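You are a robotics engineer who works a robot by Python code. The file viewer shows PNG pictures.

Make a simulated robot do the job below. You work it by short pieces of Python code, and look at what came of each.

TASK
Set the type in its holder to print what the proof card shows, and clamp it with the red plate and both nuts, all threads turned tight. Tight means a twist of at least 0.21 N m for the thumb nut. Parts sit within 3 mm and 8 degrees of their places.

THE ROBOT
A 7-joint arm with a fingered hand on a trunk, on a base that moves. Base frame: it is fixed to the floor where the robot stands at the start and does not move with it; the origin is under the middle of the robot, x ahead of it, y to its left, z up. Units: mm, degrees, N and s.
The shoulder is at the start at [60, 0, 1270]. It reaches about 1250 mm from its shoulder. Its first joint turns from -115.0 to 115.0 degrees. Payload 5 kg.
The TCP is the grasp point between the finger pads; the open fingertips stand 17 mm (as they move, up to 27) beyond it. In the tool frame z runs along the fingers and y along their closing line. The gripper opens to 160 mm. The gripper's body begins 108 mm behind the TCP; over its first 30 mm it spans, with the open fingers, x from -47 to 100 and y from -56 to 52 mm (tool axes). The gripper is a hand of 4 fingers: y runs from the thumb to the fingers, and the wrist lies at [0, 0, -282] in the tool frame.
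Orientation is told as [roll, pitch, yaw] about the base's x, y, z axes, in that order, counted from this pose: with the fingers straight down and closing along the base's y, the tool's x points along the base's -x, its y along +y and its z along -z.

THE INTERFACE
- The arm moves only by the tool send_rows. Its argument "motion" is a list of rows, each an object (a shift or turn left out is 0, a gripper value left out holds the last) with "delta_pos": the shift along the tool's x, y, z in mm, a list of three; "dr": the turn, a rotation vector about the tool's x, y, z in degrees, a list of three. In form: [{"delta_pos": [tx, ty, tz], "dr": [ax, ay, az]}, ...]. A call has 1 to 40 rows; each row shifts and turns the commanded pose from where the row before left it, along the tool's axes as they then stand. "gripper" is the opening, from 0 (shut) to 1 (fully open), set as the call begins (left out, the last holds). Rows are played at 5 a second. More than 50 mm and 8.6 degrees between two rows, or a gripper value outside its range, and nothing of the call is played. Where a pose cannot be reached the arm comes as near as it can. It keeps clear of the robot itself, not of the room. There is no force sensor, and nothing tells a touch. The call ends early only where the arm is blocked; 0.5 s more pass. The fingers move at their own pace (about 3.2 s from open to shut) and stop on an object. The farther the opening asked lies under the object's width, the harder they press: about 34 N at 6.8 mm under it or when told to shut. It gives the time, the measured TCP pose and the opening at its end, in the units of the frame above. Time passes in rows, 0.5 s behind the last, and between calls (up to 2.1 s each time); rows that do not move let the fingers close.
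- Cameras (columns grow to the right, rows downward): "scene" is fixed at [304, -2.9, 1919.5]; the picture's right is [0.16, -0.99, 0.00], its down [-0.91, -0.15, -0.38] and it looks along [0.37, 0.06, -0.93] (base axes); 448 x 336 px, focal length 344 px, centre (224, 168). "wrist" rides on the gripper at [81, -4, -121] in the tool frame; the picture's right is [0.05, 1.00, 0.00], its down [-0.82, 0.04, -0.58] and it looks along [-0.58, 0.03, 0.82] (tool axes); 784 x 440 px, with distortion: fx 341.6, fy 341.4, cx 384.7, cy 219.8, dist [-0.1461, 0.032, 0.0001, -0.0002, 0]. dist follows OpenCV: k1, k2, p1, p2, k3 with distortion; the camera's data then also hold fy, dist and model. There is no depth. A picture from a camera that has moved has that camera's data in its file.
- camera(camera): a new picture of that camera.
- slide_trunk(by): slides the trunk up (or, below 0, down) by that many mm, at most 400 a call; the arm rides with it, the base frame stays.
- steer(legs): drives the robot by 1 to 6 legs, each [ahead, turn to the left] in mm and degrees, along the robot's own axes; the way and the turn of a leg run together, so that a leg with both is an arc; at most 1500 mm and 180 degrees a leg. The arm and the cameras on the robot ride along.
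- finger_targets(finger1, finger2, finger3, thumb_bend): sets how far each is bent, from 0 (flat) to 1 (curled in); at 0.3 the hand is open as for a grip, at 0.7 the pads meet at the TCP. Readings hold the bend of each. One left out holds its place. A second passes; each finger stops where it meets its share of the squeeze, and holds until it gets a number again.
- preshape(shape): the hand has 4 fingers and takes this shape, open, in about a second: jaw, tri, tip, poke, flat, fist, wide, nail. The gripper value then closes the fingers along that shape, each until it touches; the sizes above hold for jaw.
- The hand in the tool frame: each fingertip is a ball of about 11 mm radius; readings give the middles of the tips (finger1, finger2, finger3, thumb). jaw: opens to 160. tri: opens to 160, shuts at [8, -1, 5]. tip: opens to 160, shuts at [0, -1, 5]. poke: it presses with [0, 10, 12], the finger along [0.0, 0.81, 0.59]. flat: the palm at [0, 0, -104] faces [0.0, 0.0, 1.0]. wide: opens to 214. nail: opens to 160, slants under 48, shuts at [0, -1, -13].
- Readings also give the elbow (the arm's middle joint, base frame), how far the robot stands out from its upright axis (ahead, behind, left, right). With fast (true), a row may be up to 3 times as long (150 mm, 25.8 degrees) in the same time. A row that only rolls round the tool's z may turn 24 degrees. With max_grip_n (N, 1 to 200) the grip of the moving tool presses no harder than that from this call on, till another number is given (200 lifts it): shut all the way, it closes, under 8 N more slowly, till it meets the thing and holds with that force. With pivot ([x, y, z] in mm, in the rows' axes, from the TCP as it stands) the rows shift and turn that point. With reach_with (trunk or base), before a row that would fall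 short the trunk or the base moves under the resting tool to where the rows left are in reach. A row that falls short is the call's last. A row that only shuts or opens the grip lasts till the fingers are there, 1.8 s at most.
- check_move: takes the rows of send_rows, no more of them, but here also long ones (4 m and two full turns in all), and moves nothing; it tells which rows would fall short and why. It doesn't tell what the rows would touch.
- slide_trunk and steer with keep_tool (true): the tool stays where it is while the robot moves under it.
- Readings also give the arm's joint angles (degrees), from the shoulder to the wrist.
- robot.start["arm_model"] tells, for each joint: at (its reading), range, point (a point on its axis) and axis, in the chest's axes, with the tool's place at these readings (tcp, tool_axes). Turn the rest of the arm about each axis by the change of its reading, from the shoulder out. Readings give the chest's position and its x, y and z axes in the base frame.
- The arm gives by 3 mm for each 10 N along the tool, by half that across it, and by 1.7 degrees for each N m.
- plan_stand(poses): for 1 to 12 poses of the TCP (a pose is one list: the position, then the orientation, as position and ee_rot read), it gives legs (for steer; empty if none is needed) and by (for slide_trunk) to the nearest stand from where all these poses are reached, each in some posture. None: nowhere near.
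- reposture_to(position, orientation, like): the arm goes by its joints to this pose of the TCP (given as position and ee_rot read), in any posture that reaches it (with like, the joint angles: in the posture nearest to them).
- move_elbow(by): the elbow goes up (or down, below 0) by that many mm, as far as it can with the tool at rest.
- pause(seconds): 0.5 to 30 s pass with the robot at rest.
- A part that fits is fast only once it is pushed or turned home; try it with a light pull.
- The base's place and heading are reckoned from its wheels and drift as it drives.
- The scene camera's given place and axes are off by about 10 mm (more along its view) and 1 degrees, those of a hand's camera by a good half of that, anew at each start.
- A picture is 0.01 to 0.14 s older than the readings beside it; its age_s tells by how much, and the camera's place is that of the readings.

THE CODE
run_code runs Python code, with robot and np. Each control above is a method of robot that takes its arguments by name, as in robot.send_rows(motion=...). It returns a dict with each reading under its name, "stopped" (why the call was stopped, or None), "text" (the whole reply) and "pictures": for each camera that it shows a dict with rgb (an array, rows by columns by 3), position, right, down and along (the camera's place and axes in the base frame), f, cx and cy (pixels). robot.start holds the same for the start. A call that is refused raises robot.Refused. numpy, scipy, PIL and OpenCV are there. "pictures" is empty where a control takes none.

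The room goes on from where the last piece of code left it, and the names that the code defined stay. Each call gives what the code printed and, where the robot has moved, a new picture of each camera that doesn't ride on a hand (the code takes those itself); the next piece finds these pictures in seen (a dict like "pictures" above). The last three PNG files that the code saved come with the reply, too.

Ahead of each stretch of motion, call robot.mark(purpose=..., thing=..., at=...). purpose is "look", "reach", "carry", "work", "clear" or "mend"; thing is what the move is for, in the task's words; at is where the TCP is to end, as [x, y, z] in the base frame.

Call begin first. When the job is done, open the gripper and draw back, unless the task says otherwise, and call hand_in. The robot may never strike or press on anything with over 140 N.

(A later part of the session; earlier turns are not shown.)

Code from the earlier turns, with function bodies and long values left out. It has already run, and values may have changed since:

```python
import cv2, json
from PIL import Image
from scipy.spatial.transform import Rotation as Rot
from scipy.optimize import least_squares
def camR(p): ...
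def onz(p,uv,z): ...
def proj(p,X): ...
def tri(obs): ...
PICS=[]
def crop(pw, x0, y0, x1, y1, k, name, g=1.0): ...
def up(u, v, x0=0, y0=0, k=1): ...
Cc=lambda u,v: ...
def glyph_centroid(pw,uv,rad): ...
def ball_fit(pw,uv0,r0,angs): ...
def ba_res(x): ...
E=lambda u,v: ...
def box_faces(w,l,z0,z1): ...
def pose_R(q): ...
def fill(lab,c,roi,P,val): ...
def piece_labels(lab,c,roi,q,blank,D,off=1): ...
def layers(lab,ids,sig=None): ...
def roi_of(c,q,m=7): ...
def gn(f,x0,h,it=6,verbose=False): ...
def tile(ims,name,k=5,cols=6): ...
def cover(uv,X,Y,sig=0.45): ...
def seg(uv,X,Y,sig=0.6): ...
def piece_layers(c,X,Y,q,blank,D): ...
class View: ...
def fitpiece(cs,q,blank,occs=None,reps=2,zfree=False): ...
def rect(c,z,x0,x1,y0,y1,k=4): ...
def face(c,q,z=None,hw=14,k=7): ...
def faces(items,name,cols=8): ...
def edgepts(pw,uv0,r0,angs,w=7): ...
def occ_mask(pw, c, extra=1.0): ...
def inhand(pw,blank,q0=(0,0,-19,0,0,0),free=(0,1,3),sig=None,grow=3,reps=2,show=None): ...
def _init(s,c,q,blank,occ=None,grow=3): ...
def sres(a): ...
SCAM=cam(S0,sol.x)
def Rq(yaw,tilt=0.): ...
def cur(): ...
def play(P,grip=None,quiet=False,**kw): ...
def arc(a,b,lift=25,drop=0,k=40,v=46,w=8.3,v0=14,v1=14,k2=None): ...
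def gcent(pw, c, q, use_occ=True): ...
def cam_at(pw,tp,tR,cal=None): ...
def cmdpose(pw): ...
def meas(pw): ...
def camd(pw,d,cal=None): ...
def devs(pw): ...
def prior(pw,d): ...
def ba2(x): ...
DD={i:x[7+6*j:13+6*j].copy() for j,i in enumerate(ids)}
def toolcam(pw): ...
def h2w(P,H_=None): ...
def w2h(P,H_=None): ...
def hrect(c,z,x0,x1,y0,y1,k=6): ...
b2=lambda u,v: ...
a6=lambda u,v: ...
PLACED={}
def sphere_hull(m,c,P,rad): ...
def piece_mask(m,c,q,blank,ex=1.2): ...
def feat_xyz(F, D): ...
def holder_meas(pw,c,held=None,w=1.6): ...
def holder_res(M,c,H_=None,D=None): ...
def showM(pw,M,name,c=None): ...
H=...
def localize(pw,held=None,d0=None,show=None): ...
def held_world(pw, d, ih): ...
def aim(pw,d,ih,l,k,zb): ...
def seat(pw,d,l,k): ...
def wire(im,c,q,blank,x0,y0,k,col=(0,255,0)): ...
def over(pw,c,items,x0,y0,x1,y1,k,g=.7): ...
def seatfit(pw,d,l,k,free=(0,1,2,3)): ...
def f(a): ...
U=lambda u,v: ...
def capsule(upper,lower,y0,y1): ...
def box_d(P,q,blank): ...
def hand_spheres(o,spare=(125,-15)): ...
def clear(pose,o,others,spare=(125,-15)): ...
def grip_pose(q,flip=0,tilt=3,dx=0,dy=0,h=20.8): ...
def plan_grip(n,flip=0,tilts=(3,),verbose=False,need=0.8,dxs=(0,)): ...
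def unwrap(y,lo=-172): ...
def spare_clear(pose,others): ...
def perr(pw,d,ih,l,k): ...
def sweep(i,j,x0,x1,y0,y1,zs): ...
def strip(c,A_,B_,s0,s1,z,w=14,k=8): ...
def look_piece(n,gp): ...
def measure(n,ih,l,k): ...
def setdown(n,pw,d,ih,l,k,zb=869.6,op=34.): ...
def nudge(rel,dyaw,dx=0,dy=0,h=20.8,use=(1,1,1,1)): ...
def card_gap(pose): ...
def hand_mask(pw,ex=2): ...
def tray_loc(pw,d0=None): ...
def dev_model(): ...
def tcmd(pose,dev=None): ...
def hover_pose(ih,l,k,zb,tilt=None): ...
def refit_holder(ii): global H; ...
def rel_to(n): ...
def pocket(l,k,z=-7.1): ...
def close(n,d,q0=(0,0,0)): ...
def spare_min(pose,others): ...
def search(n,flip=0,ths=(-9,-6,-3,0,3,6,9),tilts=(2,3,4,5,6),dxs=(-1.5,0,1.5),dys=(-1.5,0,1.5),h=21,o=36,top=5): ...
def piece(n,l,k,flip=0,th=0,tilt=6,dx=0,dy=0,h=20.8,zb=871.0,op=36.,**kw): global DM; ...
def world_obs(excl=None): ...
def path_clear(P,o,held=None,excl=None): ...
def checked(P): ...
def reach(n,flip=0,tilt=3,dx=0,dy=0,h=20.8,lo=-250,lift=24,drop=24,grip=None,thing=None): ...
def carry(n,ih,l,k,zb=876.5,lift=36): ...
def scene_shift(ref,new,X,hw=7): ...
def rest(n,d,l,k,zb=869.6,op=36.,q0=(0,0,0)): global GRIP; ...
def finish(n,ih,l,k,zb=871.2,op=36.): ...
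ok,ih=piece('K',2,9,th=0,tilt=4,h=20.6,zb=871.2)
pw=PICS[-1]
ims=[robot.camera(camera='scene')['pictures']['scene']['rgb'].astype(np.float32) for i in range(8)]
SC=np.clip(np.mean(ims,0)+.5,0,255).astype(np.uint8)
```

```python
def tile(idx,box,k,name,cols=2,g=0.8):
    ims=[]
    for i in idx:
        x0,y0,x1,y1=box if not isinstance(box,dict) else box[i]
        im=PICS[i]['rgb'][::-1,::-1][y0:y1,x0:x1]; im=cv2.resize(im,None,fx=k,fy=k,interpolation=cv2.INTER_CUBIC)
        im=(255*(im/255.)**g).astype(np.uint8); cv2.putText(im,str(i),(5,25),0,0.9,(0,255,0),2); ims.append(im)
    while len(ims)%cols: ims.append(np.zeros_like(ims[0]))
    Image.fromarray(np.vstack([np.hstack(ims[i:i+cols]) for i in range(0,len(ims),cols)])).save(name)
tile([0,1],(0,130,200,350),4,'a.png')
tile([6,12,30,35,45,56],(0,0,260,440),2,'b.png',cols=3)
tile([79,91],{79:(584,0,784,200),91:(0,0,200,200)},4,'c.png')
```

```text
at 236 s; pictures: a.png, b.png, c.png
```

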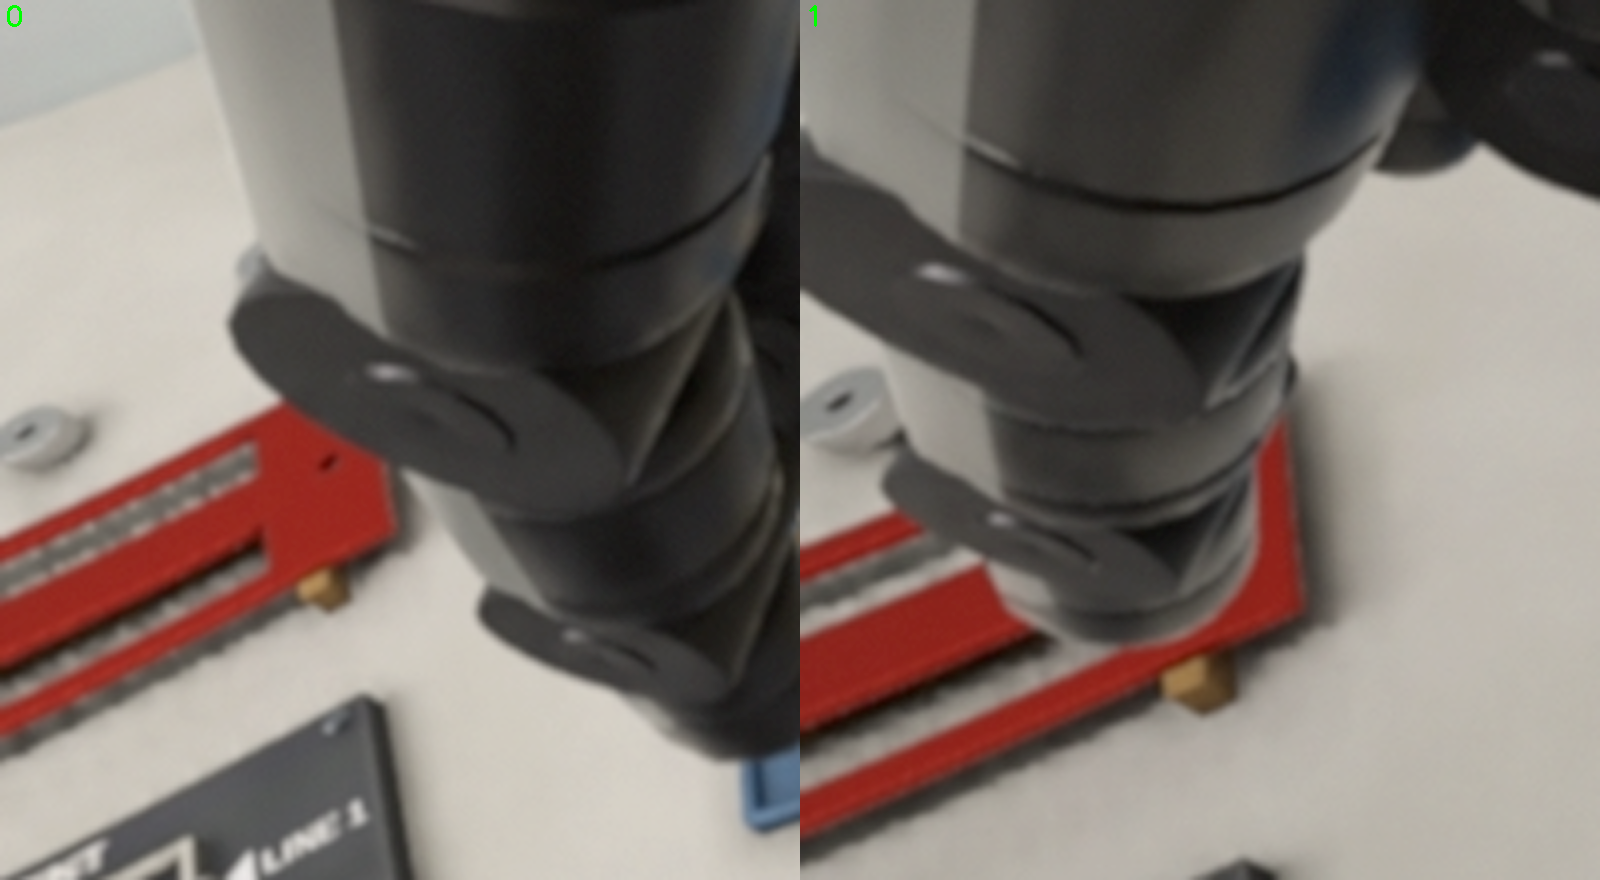

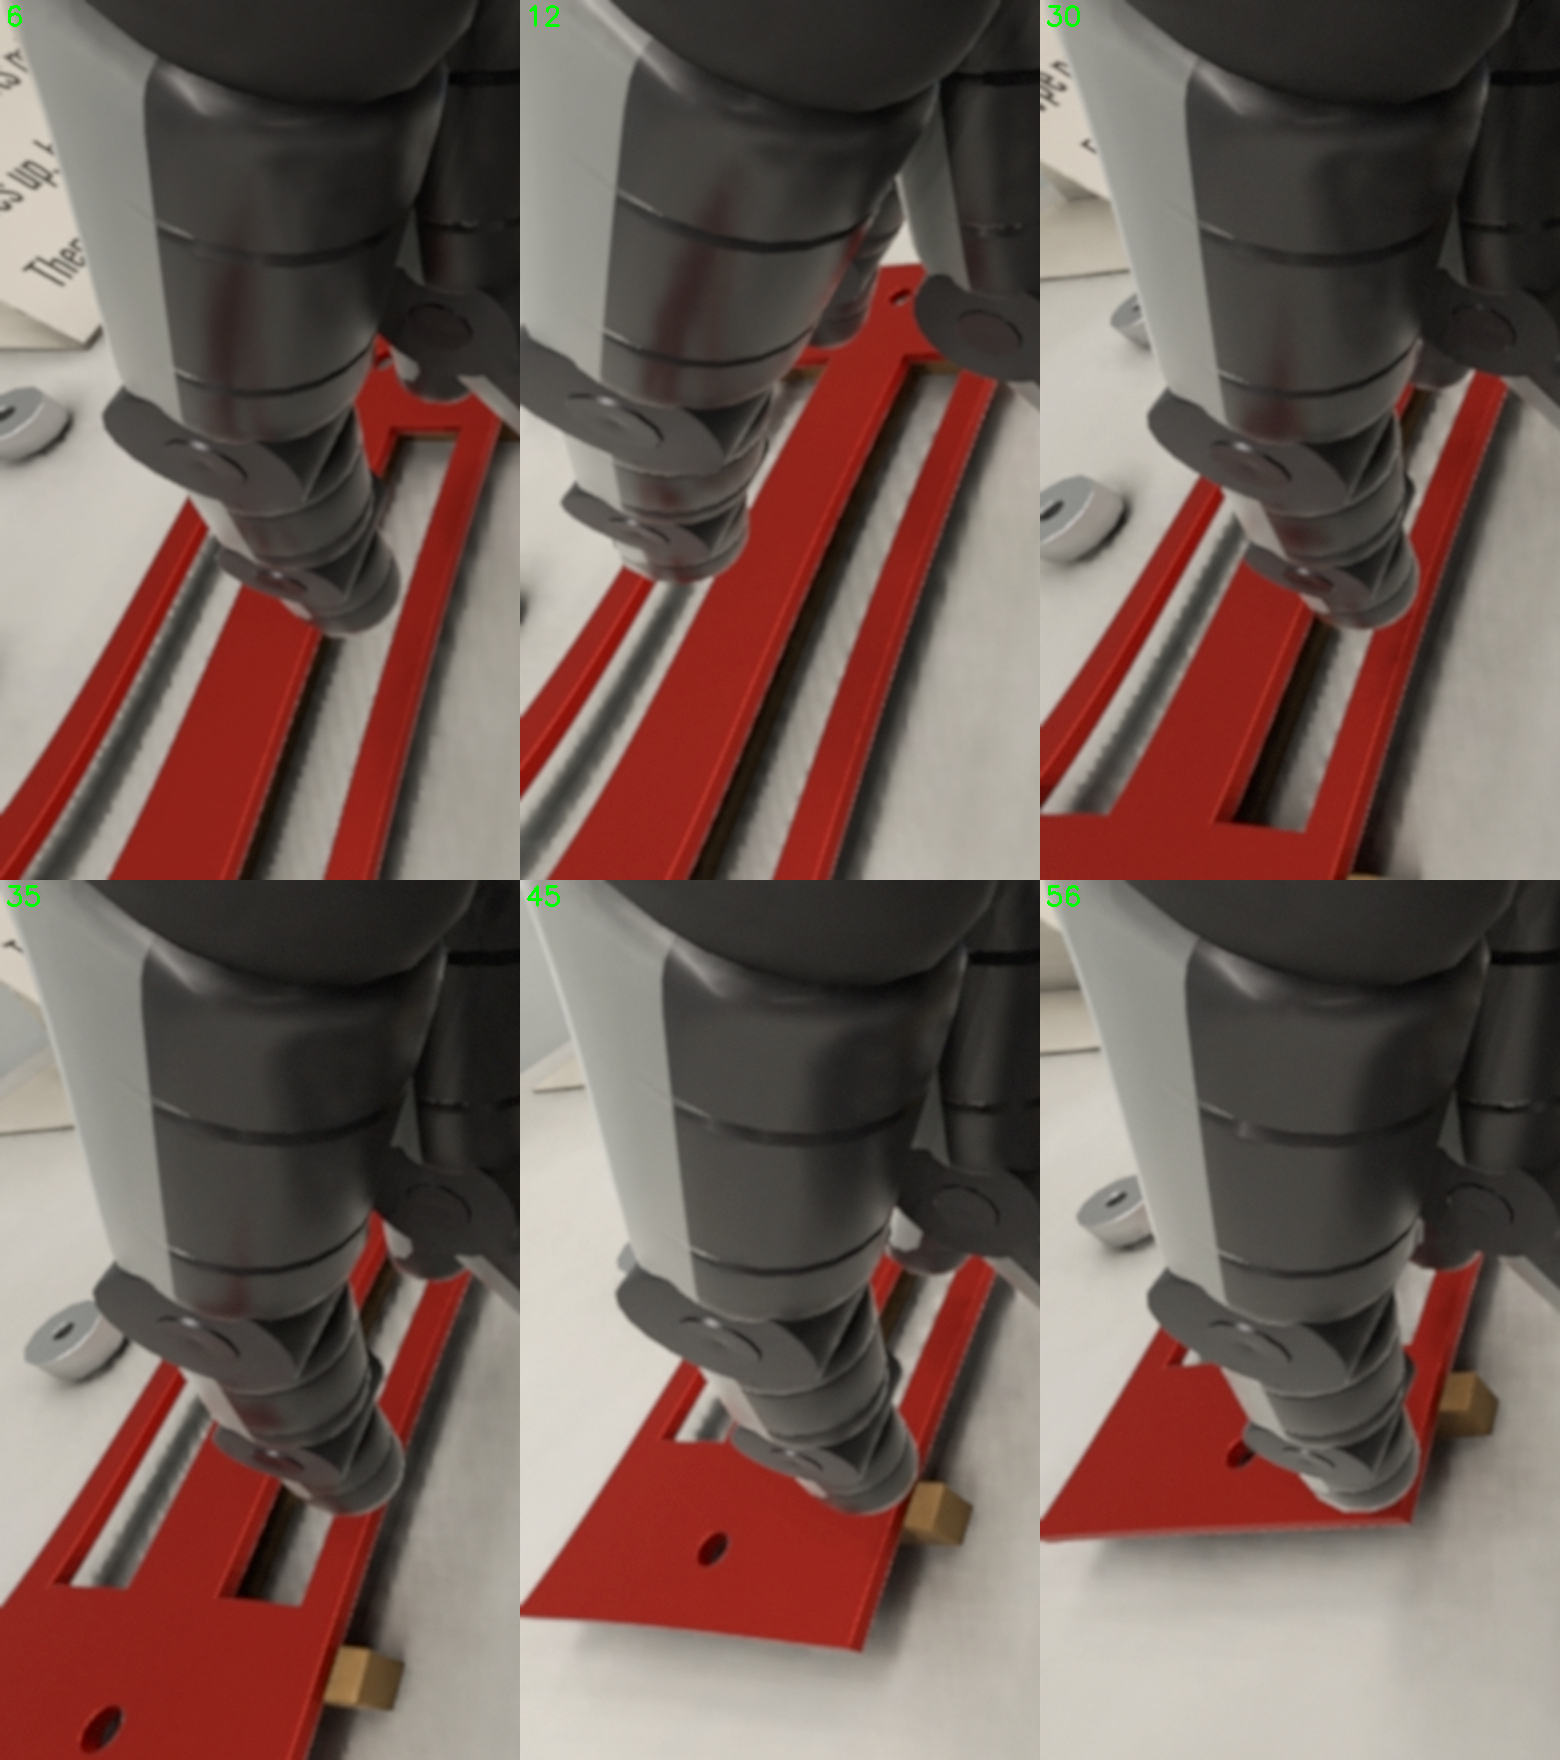

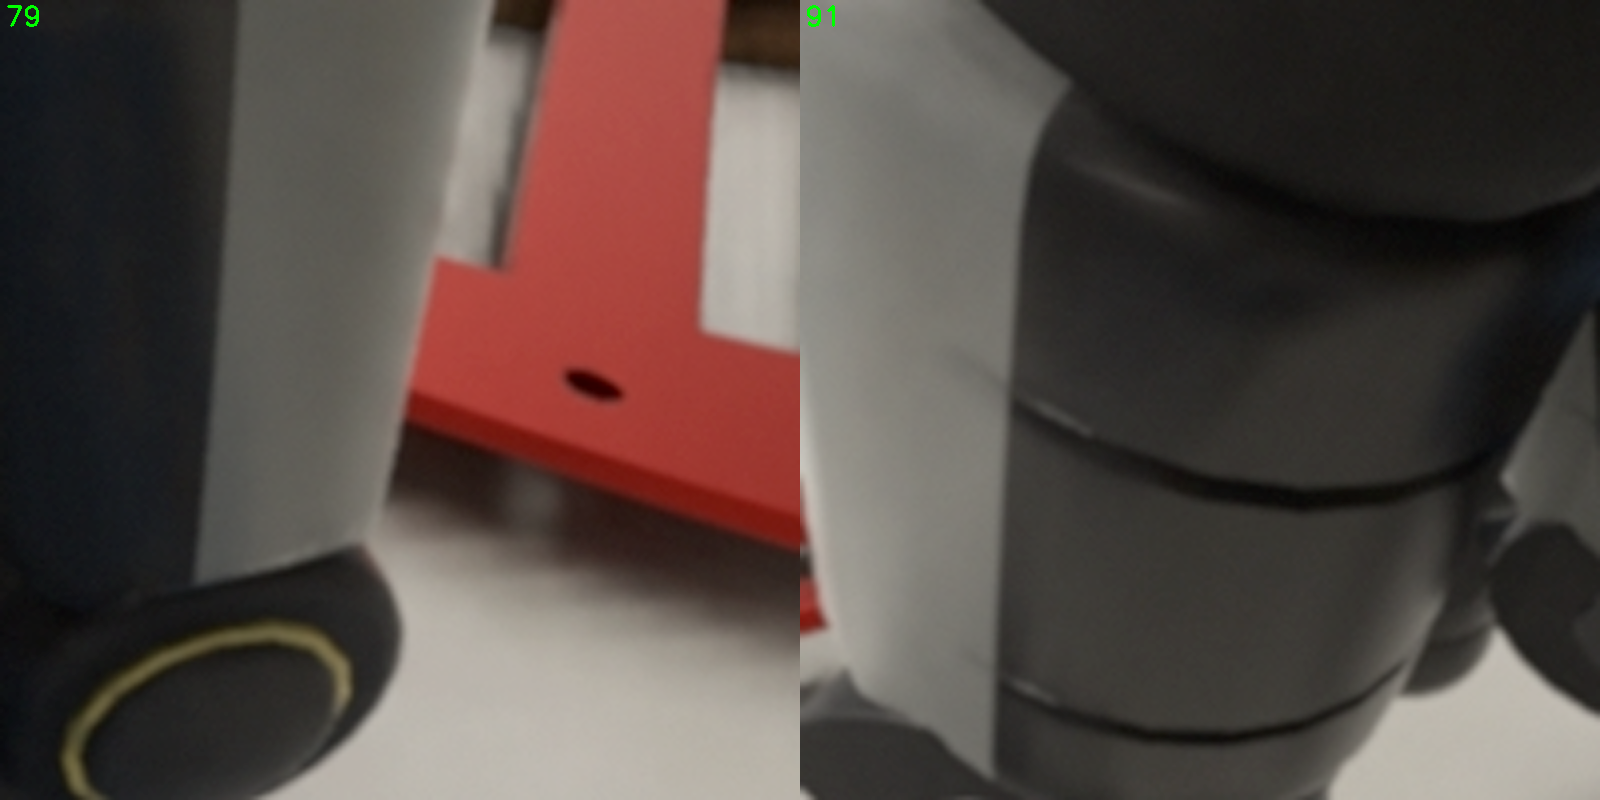

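```python
C=lambda i:camd(PICS[i],DD.get(i,np.zeros(6)))
def U(u,v,x0=0,y0=0,k=2): return up(u,v,x0,y0,k)
def S(u,v): return [(u+.5)/9-.5+70,(v+.5)/9-.5+105]
hl,e=tri([(C(35),U(102,848)),(C(45),U(192,668)),(C(106),U(80,519))]); print('holeL',hl,e,w2h(hl))
hl,e=tri([(C(35),U(102,848)),(C(45),U(192,668)),(C(106),U(80,519)),(SCAM,S(250,815))]); print('holeL',hl,e,w2h(hl))
hr,e=tri([(C(12),U(902-520,297)),(C(79),U(594,385,584,0,4)),(C(0),U(326,461,0,130,4)),(SCAM,S(880,502))]); print('holeR',hr,e,w2h(hr))
hr,e=tri([(C(12),U(902-520,297)),(C(79),U(594,385,584,0,4))]); print('holeR',hr,e,w2h(hr))
n1,e=tri([(C(35),U(62,1331-880)),(C(30),U(1051-1040,513)),(C(56),U(1116-1040,1198-880)),(C(1),U(838-800,403,0,130,4)),(C(0),U(25,432,0,130,4)),(SCAM,S(436,415))]); print('nut1',n1,e,w2h(n1))
n2,e=tri([(C(6),U(4,411)),(SCAM,S(650,199))]); print('nut2',n2,e,w2h(n2))
for nm,uv in dict(c1=(150,727),c2=(868,372),c3=(993,589),c4=(257,969),w1=(292,682),w2=(766,455),w3=(795,508),w4=(322,746),v1=(348,815),v2=(828,574),v3=(858,625),v4=(380,871)).items():
    print(nm,w2h(onz(SCAM,S(*uv),871)))
```

```text
holeL [581.61 471.98 869.59] [0.1, 0.3, 0.3] [[-87.81 191.72  -1.91]]
holeL [584.19 474.59 867.76] [1.0, 1.1, 1.8, 3.6] [[-88.28 195.36  -3.74]]
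holeR [739.16 278.75 870.46] [1.4, 1.5, 0.2, 2.5] [[161.45 196.88  -1.04]]
holeR [739.09 277.12 870.06] [0.3, 0.3] [[162.69 195.82  -1.44]]
nut1 [748.34 455.95 866.03] [0.6, 1.0, 1.0, 1.6, 1.6, 3.0] [[ 27.48 313.23  -5.47]]
nut2 [854.78 399.91 866.79] [1.7, 1.7] [[137.18 362.58  -4.71]]
c1 [[-111.1  245.9   -0.5]]
c2 [[179.02 250.77  -0.5 ]]
c3 [[182.1  146.72  -0.5 ]]
c4 [[-108.46  140.89   -0.5 ]]
w1 [[-59.28 237.44  -0.5 ]]
w2 [[130.64 237.55  -0.5 ]]
w3 [[131.26 212.2   -0.5 ]]
w4 [[-58.47 208.61  -0.5 ]]
v1 [[-59.63 179.21  -0.5 ]]
v2 [[131.01 181.72  -0.5 ]]
v3 [[132.28 157.75  -0.5 ]]
v4 [[-57.12 153.86  -0.5 ]]
at 236 s; pictures: none, as the robot has not moved
```

```python
from scipy.ndimage import map_coordinates
def redness(im):
    im=im.astype(np.float32); return (im[...,0]-0.5*(im[...,1]+im[...,2]))
# dims: L,W,t,a,b,c
def plate_edges(dm,step=6):
    L,W,t,a,b,c=dm; out=[]
    def seg(p,q,nrm,id_):
        p=np.array(p,float);q=np.array(q,float); n=int(np.linalg.norm(q-p)/step)
        for s in (np.arange(n)+.5)/n: out.append([*(p+(q-p)*s),*nrm,id_,s])
    for sg in(1,-1):
        seg((-L+2,sg*W),(L-2,sg*W),(0,sg),0); seg((sg*L,-W+2),(sg*L,W-2),(sg,0),1)
        seg((-a+4,sg*b),(a-4,sg*b),(0,sg),2); seg((-a+4,sg*c),(a-4,sg*c),(0,-sg),3)
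        for s2 in(1,-1): seg((s2*a,sg*(b+4)),(s2*a,sg*(c-4)),(-s2,0),4)
    return np.array(out)
def edge_pts(E_,dm):
    L,W,t,a,b,c=dm; X=np.c_[E_[:,:2],np.zeros(len(E_))].copy()
    i=E_[:,4]==0; X[i,1]=np.sign(X[i,1])*W
    i=E_[:,4]==1; X[i,0]=np.sign(X[i,0])*L
    i=E_[:,4]==2; X[i,1]=np.sign(X[i,1])*b
    i=E_[:,4]==3; X[i,1]=np.sign(X[i,1])*c
    i=E_[:,4]==4; X[i,0]=np.sign(X[i,0])*a
    X[:,2]=-t*E_[:,6]
    return X
def PR(P_): return Rot.from_euler('xyz',[P_[4],P_[5],P_[3]],degrees=True).as_matrix()
def plate_meas(c,P_,dm,w=4,mask=None,step=6):
    E_=plate_edges(dm,step); R_=PR(P_); o=(np.array(c['position'])-P_[:3])@R_
    low=((o[:2]-E_[:,:2])*E_[:,2:4]).sum(1)>0; E_=np.c_[E_,low]
    X=edge_pts(E_,dm); Xw=X@R_.T+P_[:3]; cc=(Xw-c['position'])@camR(c)
    okk=(cc[:,2]>20)&(np.hypot(cc[:,0],cc[:,1])/cc[:,2]<1.65)
    tw=np.c_[-E_[:,3],E_[:,2],np.zeros(len(E_))]@R_.T; nw=np.c_[E_[:,2:4],np.zeros(len(E_))]@R_.T
    uv=proj(c,Xw); tg=proj(c,Xw+tw)-uv; tg/=np.linalg.norm(tg,axis=1)[:,None]; nn=np.c_[-tg[:,1],tg[:,0]]; nn*=np.sign(((proj(c,Xw+nw)-uv)*nn).sum(1))[:,None]
    Rd=cv2.GaussianBlur(redness(c['rgb']),(0,0),0.7); Hh,Ww=Rd.shape; M=[]
    s=np.arange(-w-2,w+2.01,0.25)
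    for j in np.where(okk)[0]:
        if not(w+3<uv[j,0]<Ww-w-4 and w+3<uv[j,1]<Hh-w-4): continue
        pts=uv[j]+s[:,None]*nn[j]
        if mask is not None and mask[pts[:,1].round().astype(int),pts[:,0].round().astype(int)].any(): continue
        v=np.mean([map_coordinates(Rd,[pts[:,1]+k*tg[j,1],pts[:,0]+k*tg[j,0]],order=1) for k in(-1,0,1)],0)
        g=-np.gradient(v); k=np.argmax(g[8:-8])+8
        if v[k-8]<45 or v[k+8]>35 or v[k-8]-v[k+8]<40 or k in(8,len(s)-9): continue
        ww=np.clip(g[k-5:k+6],0,None)**2; s0=(ww*s[k-5:k+6]).sum()/ww.sum()
        M.append([*E_[j],*(uv[j]+s0*nn[j]),*nn[j]])
    return np.array(M).reshape(-1,11)
def plate_res(M,c,P_,dm):
    if len(M)==0: return np.zeros(0)
    return ((proj(c,edge_pts(M,dm)@PR(P_).T+P_[:3])-M[:,7:9])*M[:,9:11]).sum(1)
def plate_over(c,P_,dm,k=2,box=(0,0,784,440),g=0.8,extra=()):
    x0,y0,x1,y1=box; im=cv2.resize(c['rgb'][::-1,::-1][y0:y1,x0:x1],None,fx=k,fy=k,interpolation=cv2.INTER_CUBIC); im=(255*(im/255.)**g).astype(np.uint8)
    E_=plate_edges(dm,3); an=np.linspace(0,2*np.pi,24)
    X=np.vstack([np.c_[E_[:,:2],np.zeros(len(E_))],np.c_[E_[:,:2],np.full(len(E_),-dm[2])]]+[np.c_[sx*HS+HR*np.cos(an),HR*np.sin(an),0*an] for sx in(1,-1)])
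    Xw=np.vstack([X@PR(P_).T+P_[:3]]+list(extra)); cc=(Xw-c['position'])@camR(c); okk=(cc[:,2]>20)&(np.hypot(cc[:,0],cc[:,1])/cc[:,2]<1.65)
    for j,(u,v) in enumerate(proj(c,Xw)):
        if okk[j]: cv2.circle(im,(int(round((783-u-x0+.5)*k-.5)),int(round((439-v-y0+.5)*k-.5))),1,(0,255,255) if len(E_)<=j<2*len(E_) else (0,255,0),-1)
    return im
HS,HR=125,4.3
PP=np.r_[h2w([37.4,193.8,-1.7])[0],H[3]+0.94,0,0]; dm=np.array([145,51.5,5,95,15.5,41.])
Image.fromarray(np.hstack([plate_over(C(i),PP,dm,2,(0,0,260,440)) for i in (12,35,45)])).save('a.png')
```

```text
at 236 s; pictures: a.png
```

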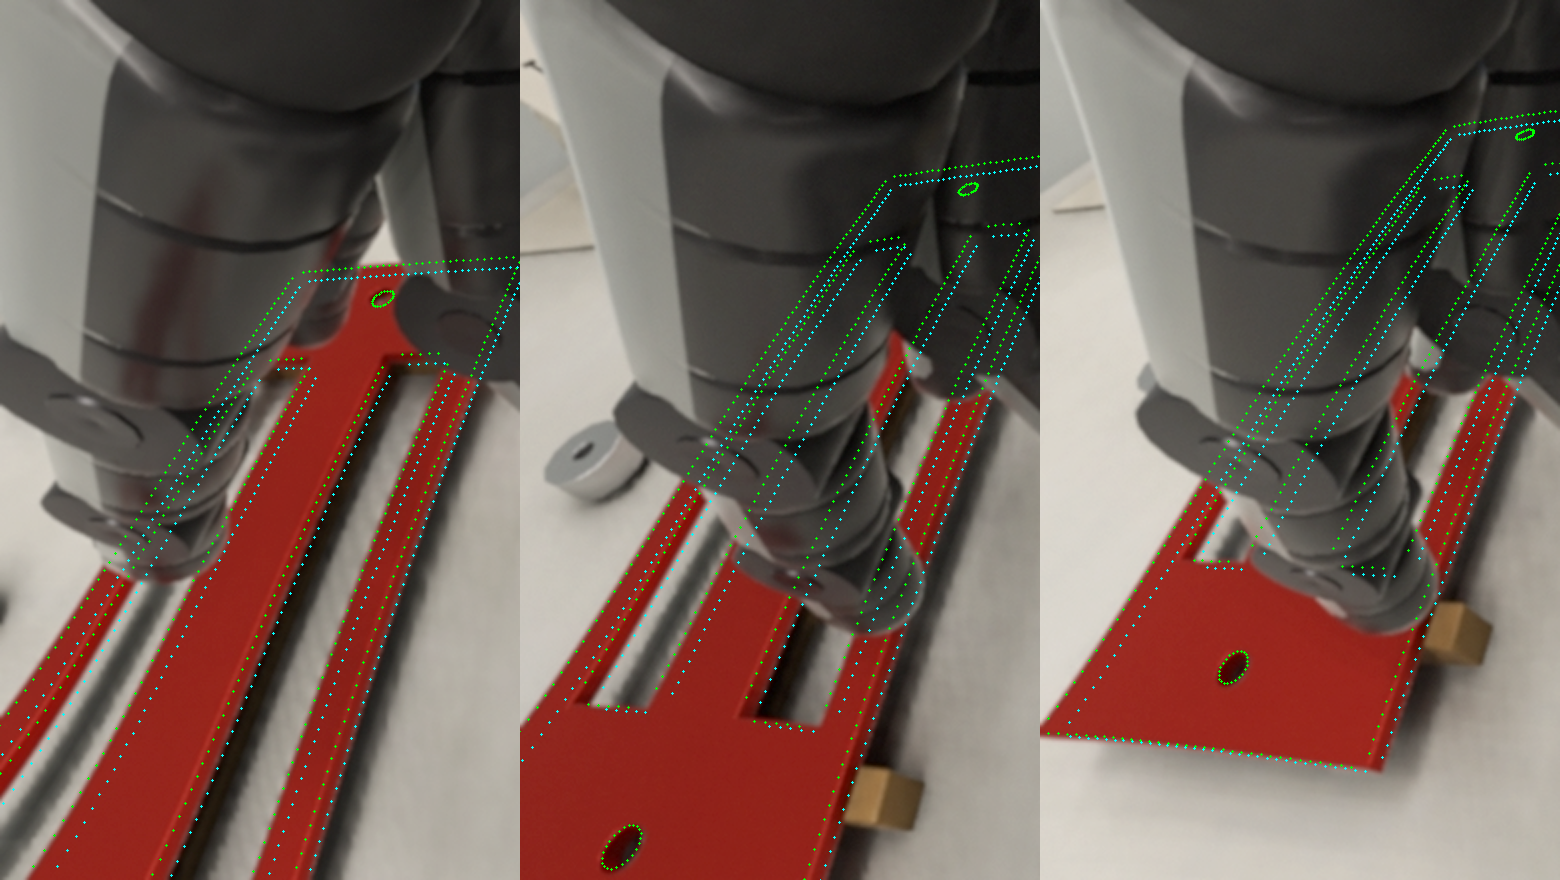

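```python
idx=[6,7,12,17,19,25,27,30,32,35,37,40,42,45,47,50,53,56,58,61,63,66,71,76,81,88,90,93,95,98,101,104,106,79,80,1,3]
MK={i:hand_mask(PICS[i],3) for i in idx}; CC={i:C(i) for i in idx}
for w in(5,3,2):
    MS={i:plate_meas(CC[i],PP,dm,w,MK[i]) for i in idx}
    def res(a): return np.concatenate([plate_res(MS[i],CC[i],np.r_[a[:4],0,0],a[4:])*(0.3 if i in(79,80,1,3) else 1) for i in idx])
    sol=least_squares(res,np.r_[PP[:4],dm],loss='soft_l1',f_scale=0.5); PP=np.r_[sol.x[:4],0,0]; dm=sol.x[4:]
    print(PP,dm,len(sol.fun),np.median(np.abs(sol.fun)),w2h(PP[:3]))
Ma=np.vstack(list(MS.values())); print([(int((Ma[:,4]==t).sum())) for t in range(5)])
for nm,X in(('L',hl),('R',hr)): print(nm,(X-PP[:3])@PR(PP))
hl,e=tri([(C(35),U(102,848)),(C(45),U(192,668)),(C(106),U(80,519))]); print((hl-PP[:3])@PR(PP))
Image.fromarray(np.hstack([plate_over(C(i),PP,dm,3,(0,120,260,440)) for i in (12,45)])).save('a.png')
tile([104,106],(280,290,380,390),7,'b.png',g=0.6)
tile([98,101,56,58],{98:(270,330,390,440),101:(270,330,390,440),56:(380,280,500,390),58:(380,280,500,390)},6,'c.png',g=0.6)
```

```text
[660.43 374.72 869.83 -50.54   0.     0.  ] [145.15  52.45   3.91  94.71  15.54  41.11] 1378 0.2560628056560782 [[ 37.35 193.94  -1.67]]
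[660.47 374.75 869.75 -50.54   0.     0.  ] [145.17  52.5    3.85  94.74  15.59  41.09] 1416 0.24831245955121012 [[ 37.35 193.99  -1.75]]
[660.38 374.99 869.66 -50.54   0.     0.  ] [144.93  52.56   3.79  94.46  15.64  41.08] 1427 0.244080095215495 [[ 37.11 194.06  -1.84]]
[496, 174, 355, 366, 36]
L [-125.32    4.47   -1.9 ]
R [125.58  -1.41   0.39]
[-124.94    0.82   -0.08]
at 236 s; pictures: a.png, b.png, c.png
```

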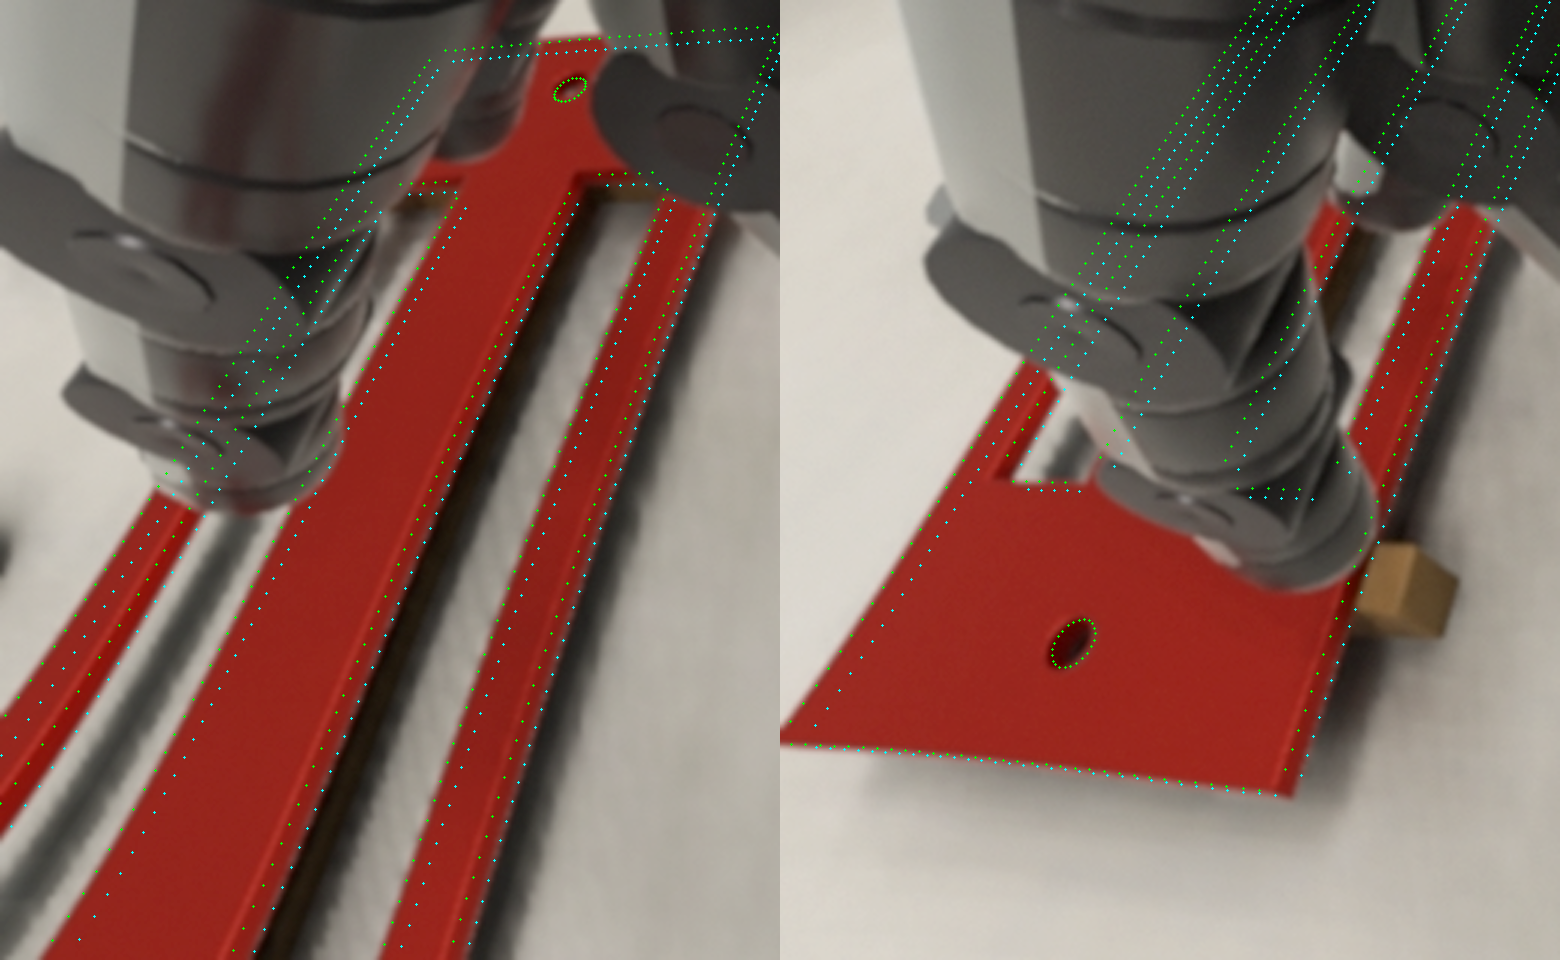

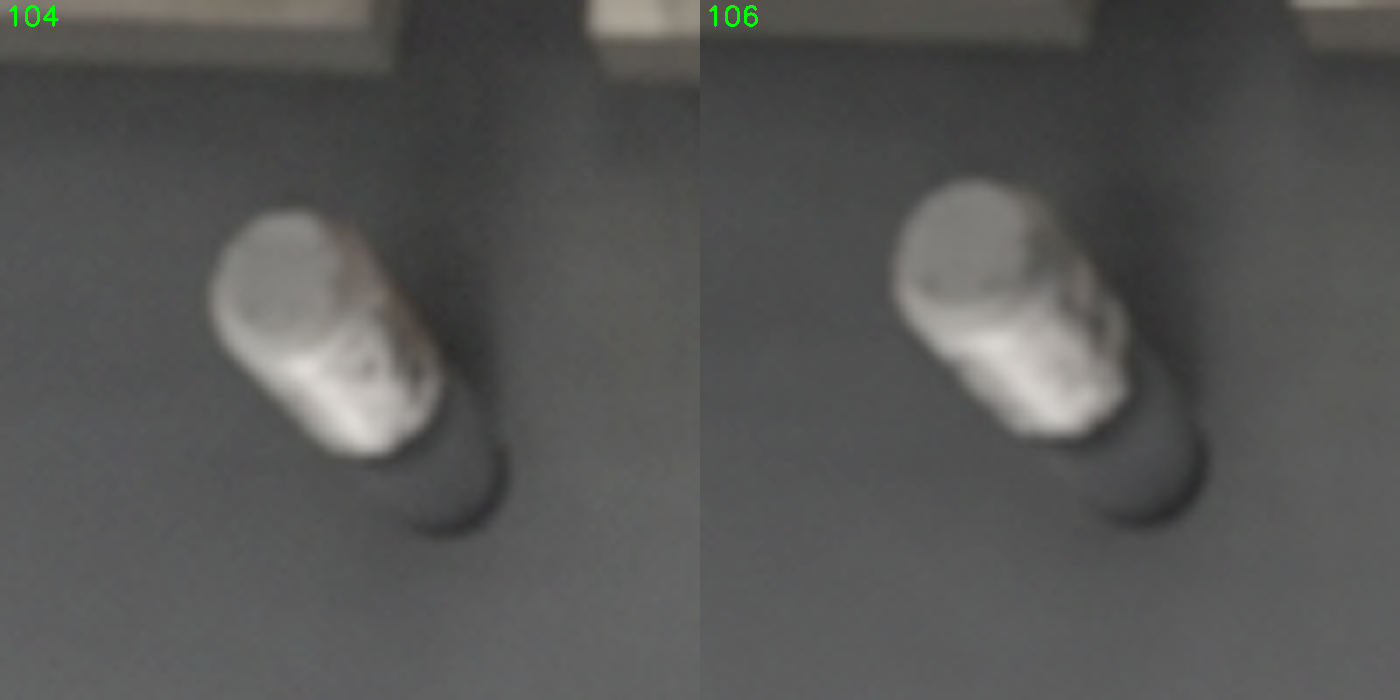

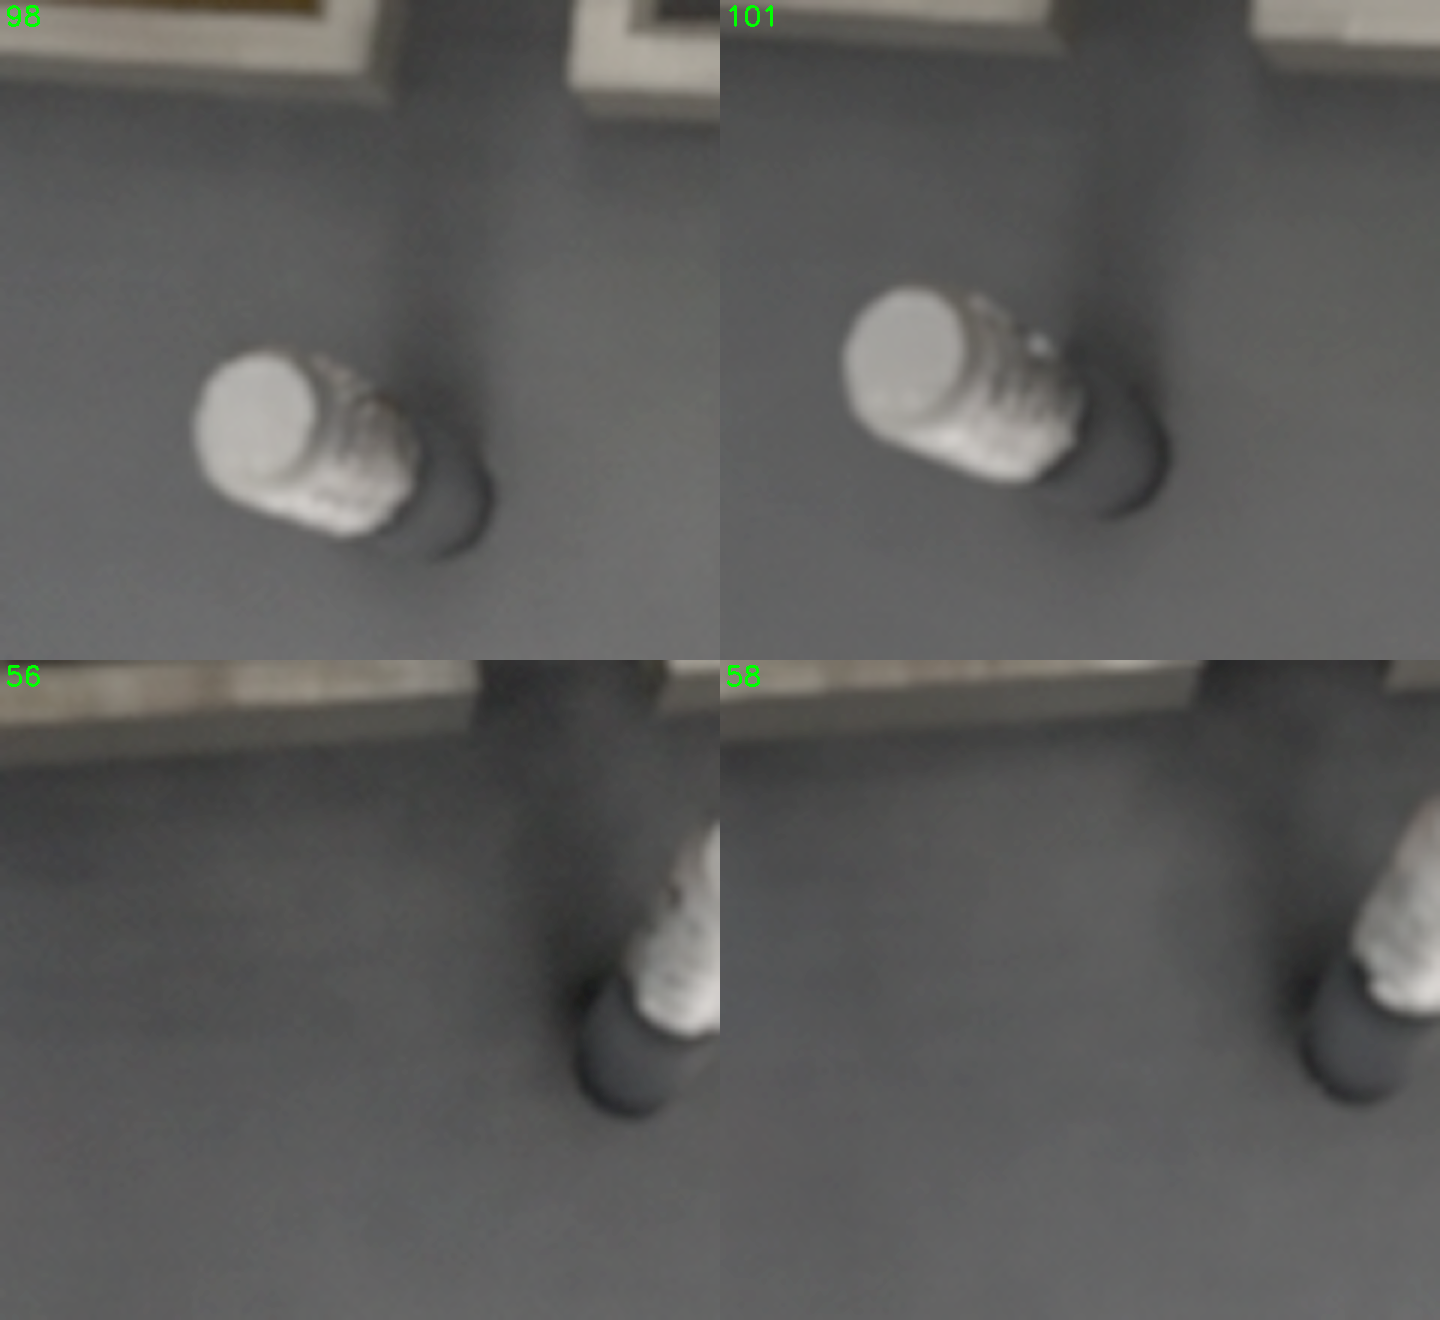

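```python
tile([56,58],(440,240,560,360),6,'a.png',g=0.6)
top=[(C(104),U(277,275,280,290,7)),(C(106),U(262,242,280,290,7)),(C(98),U(256,417,270,330,6)),(C(101),U(184,353,270,330,6))]
X,e=tri(top); print('top',X,e,w2h(X))
bs=[(C(104),U(440,470,280,290,7)),(C(106),U(440,463,280,290,7)),(C(98),U(432,500,270,330,6)),(C(101),U(388,461,270,330,6)),(C(56),U(632,400,380,280,6)),(C(58),U(638,388,380,280,6))]
X,e=tri(bs); print('base',X,e,w2h(X))
def circ(c0,r,z,n=36):
    an=np.linspace(0,2*np.pi,n,endpoint=False); return h2w(np.c_[c0[0]+r*np.cos(an),c0[1]+r*np.sin(an),np.full(n,z-H[2])])
def ov(c,X,box,k,g=0.6,col=(0,255,0)):
    x0,y0,x1,y1=box; im=cv2.resize(c['rgb'][::-1,::-1][y0:y1,x0:x1],None,fx=k,fy=k,interpolation=cv2.INTER_CUBIC); im=(255*(im/255.)**g).astype(np.uint8)
    for u,v in proj(c,X): cv2.circle(im,(int(round((783-u-x0+.5)*k-.5)),int(round((439-v-y0+.5)*k-.5))),1,col,-1)
    return im
def ovc(c,X,half,k,g=0.6,ctr=None):
    u,v=proj(c,np.mean(X,0) if ctr is None else ctr)[0]; x0=int(np.clip(783-u-half,0,784-2*half)); y0=int(np.clip(439-v-half,0,440-2*half))
    return ov(c,X,(x0,y0,x0+2*half,y0+2*half),k,g)
def studpts(sx,sy=0,zt=905.3): return np.vstack([circ((sx,sy),3,zt),circ((sx,sy),4,zt-1),circ((sx,sy),4,885),circ((sx,sy),4,864.4)])
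Image.fromarray(np.vstack([np.hstack([ovc(C(i),studpts(-125),45,5) for i in r_]) for r_ in((104,106,101),(56,53,47))])).save('b.png')
Image.fromarray(np.vstack([np.hstack([ovc(C(i),studpts(125),45,5) for i in r_]) for r_ in((9,19,27),(63,68,73))])).save('c.png')
```

```text
top [407.28 383.48 905.06] [0.1, 0.2, 0.1, 0.1] [[-125.43   -0.13   33.56]]
base [407.25 383.69 865.58] [0.2, 0.1, 0.0, 0.3, 0.2, 0.1] [[-125.61   -0.03   -5.92]]
at 236 s; pictures: a.png, b.png, c.png
```

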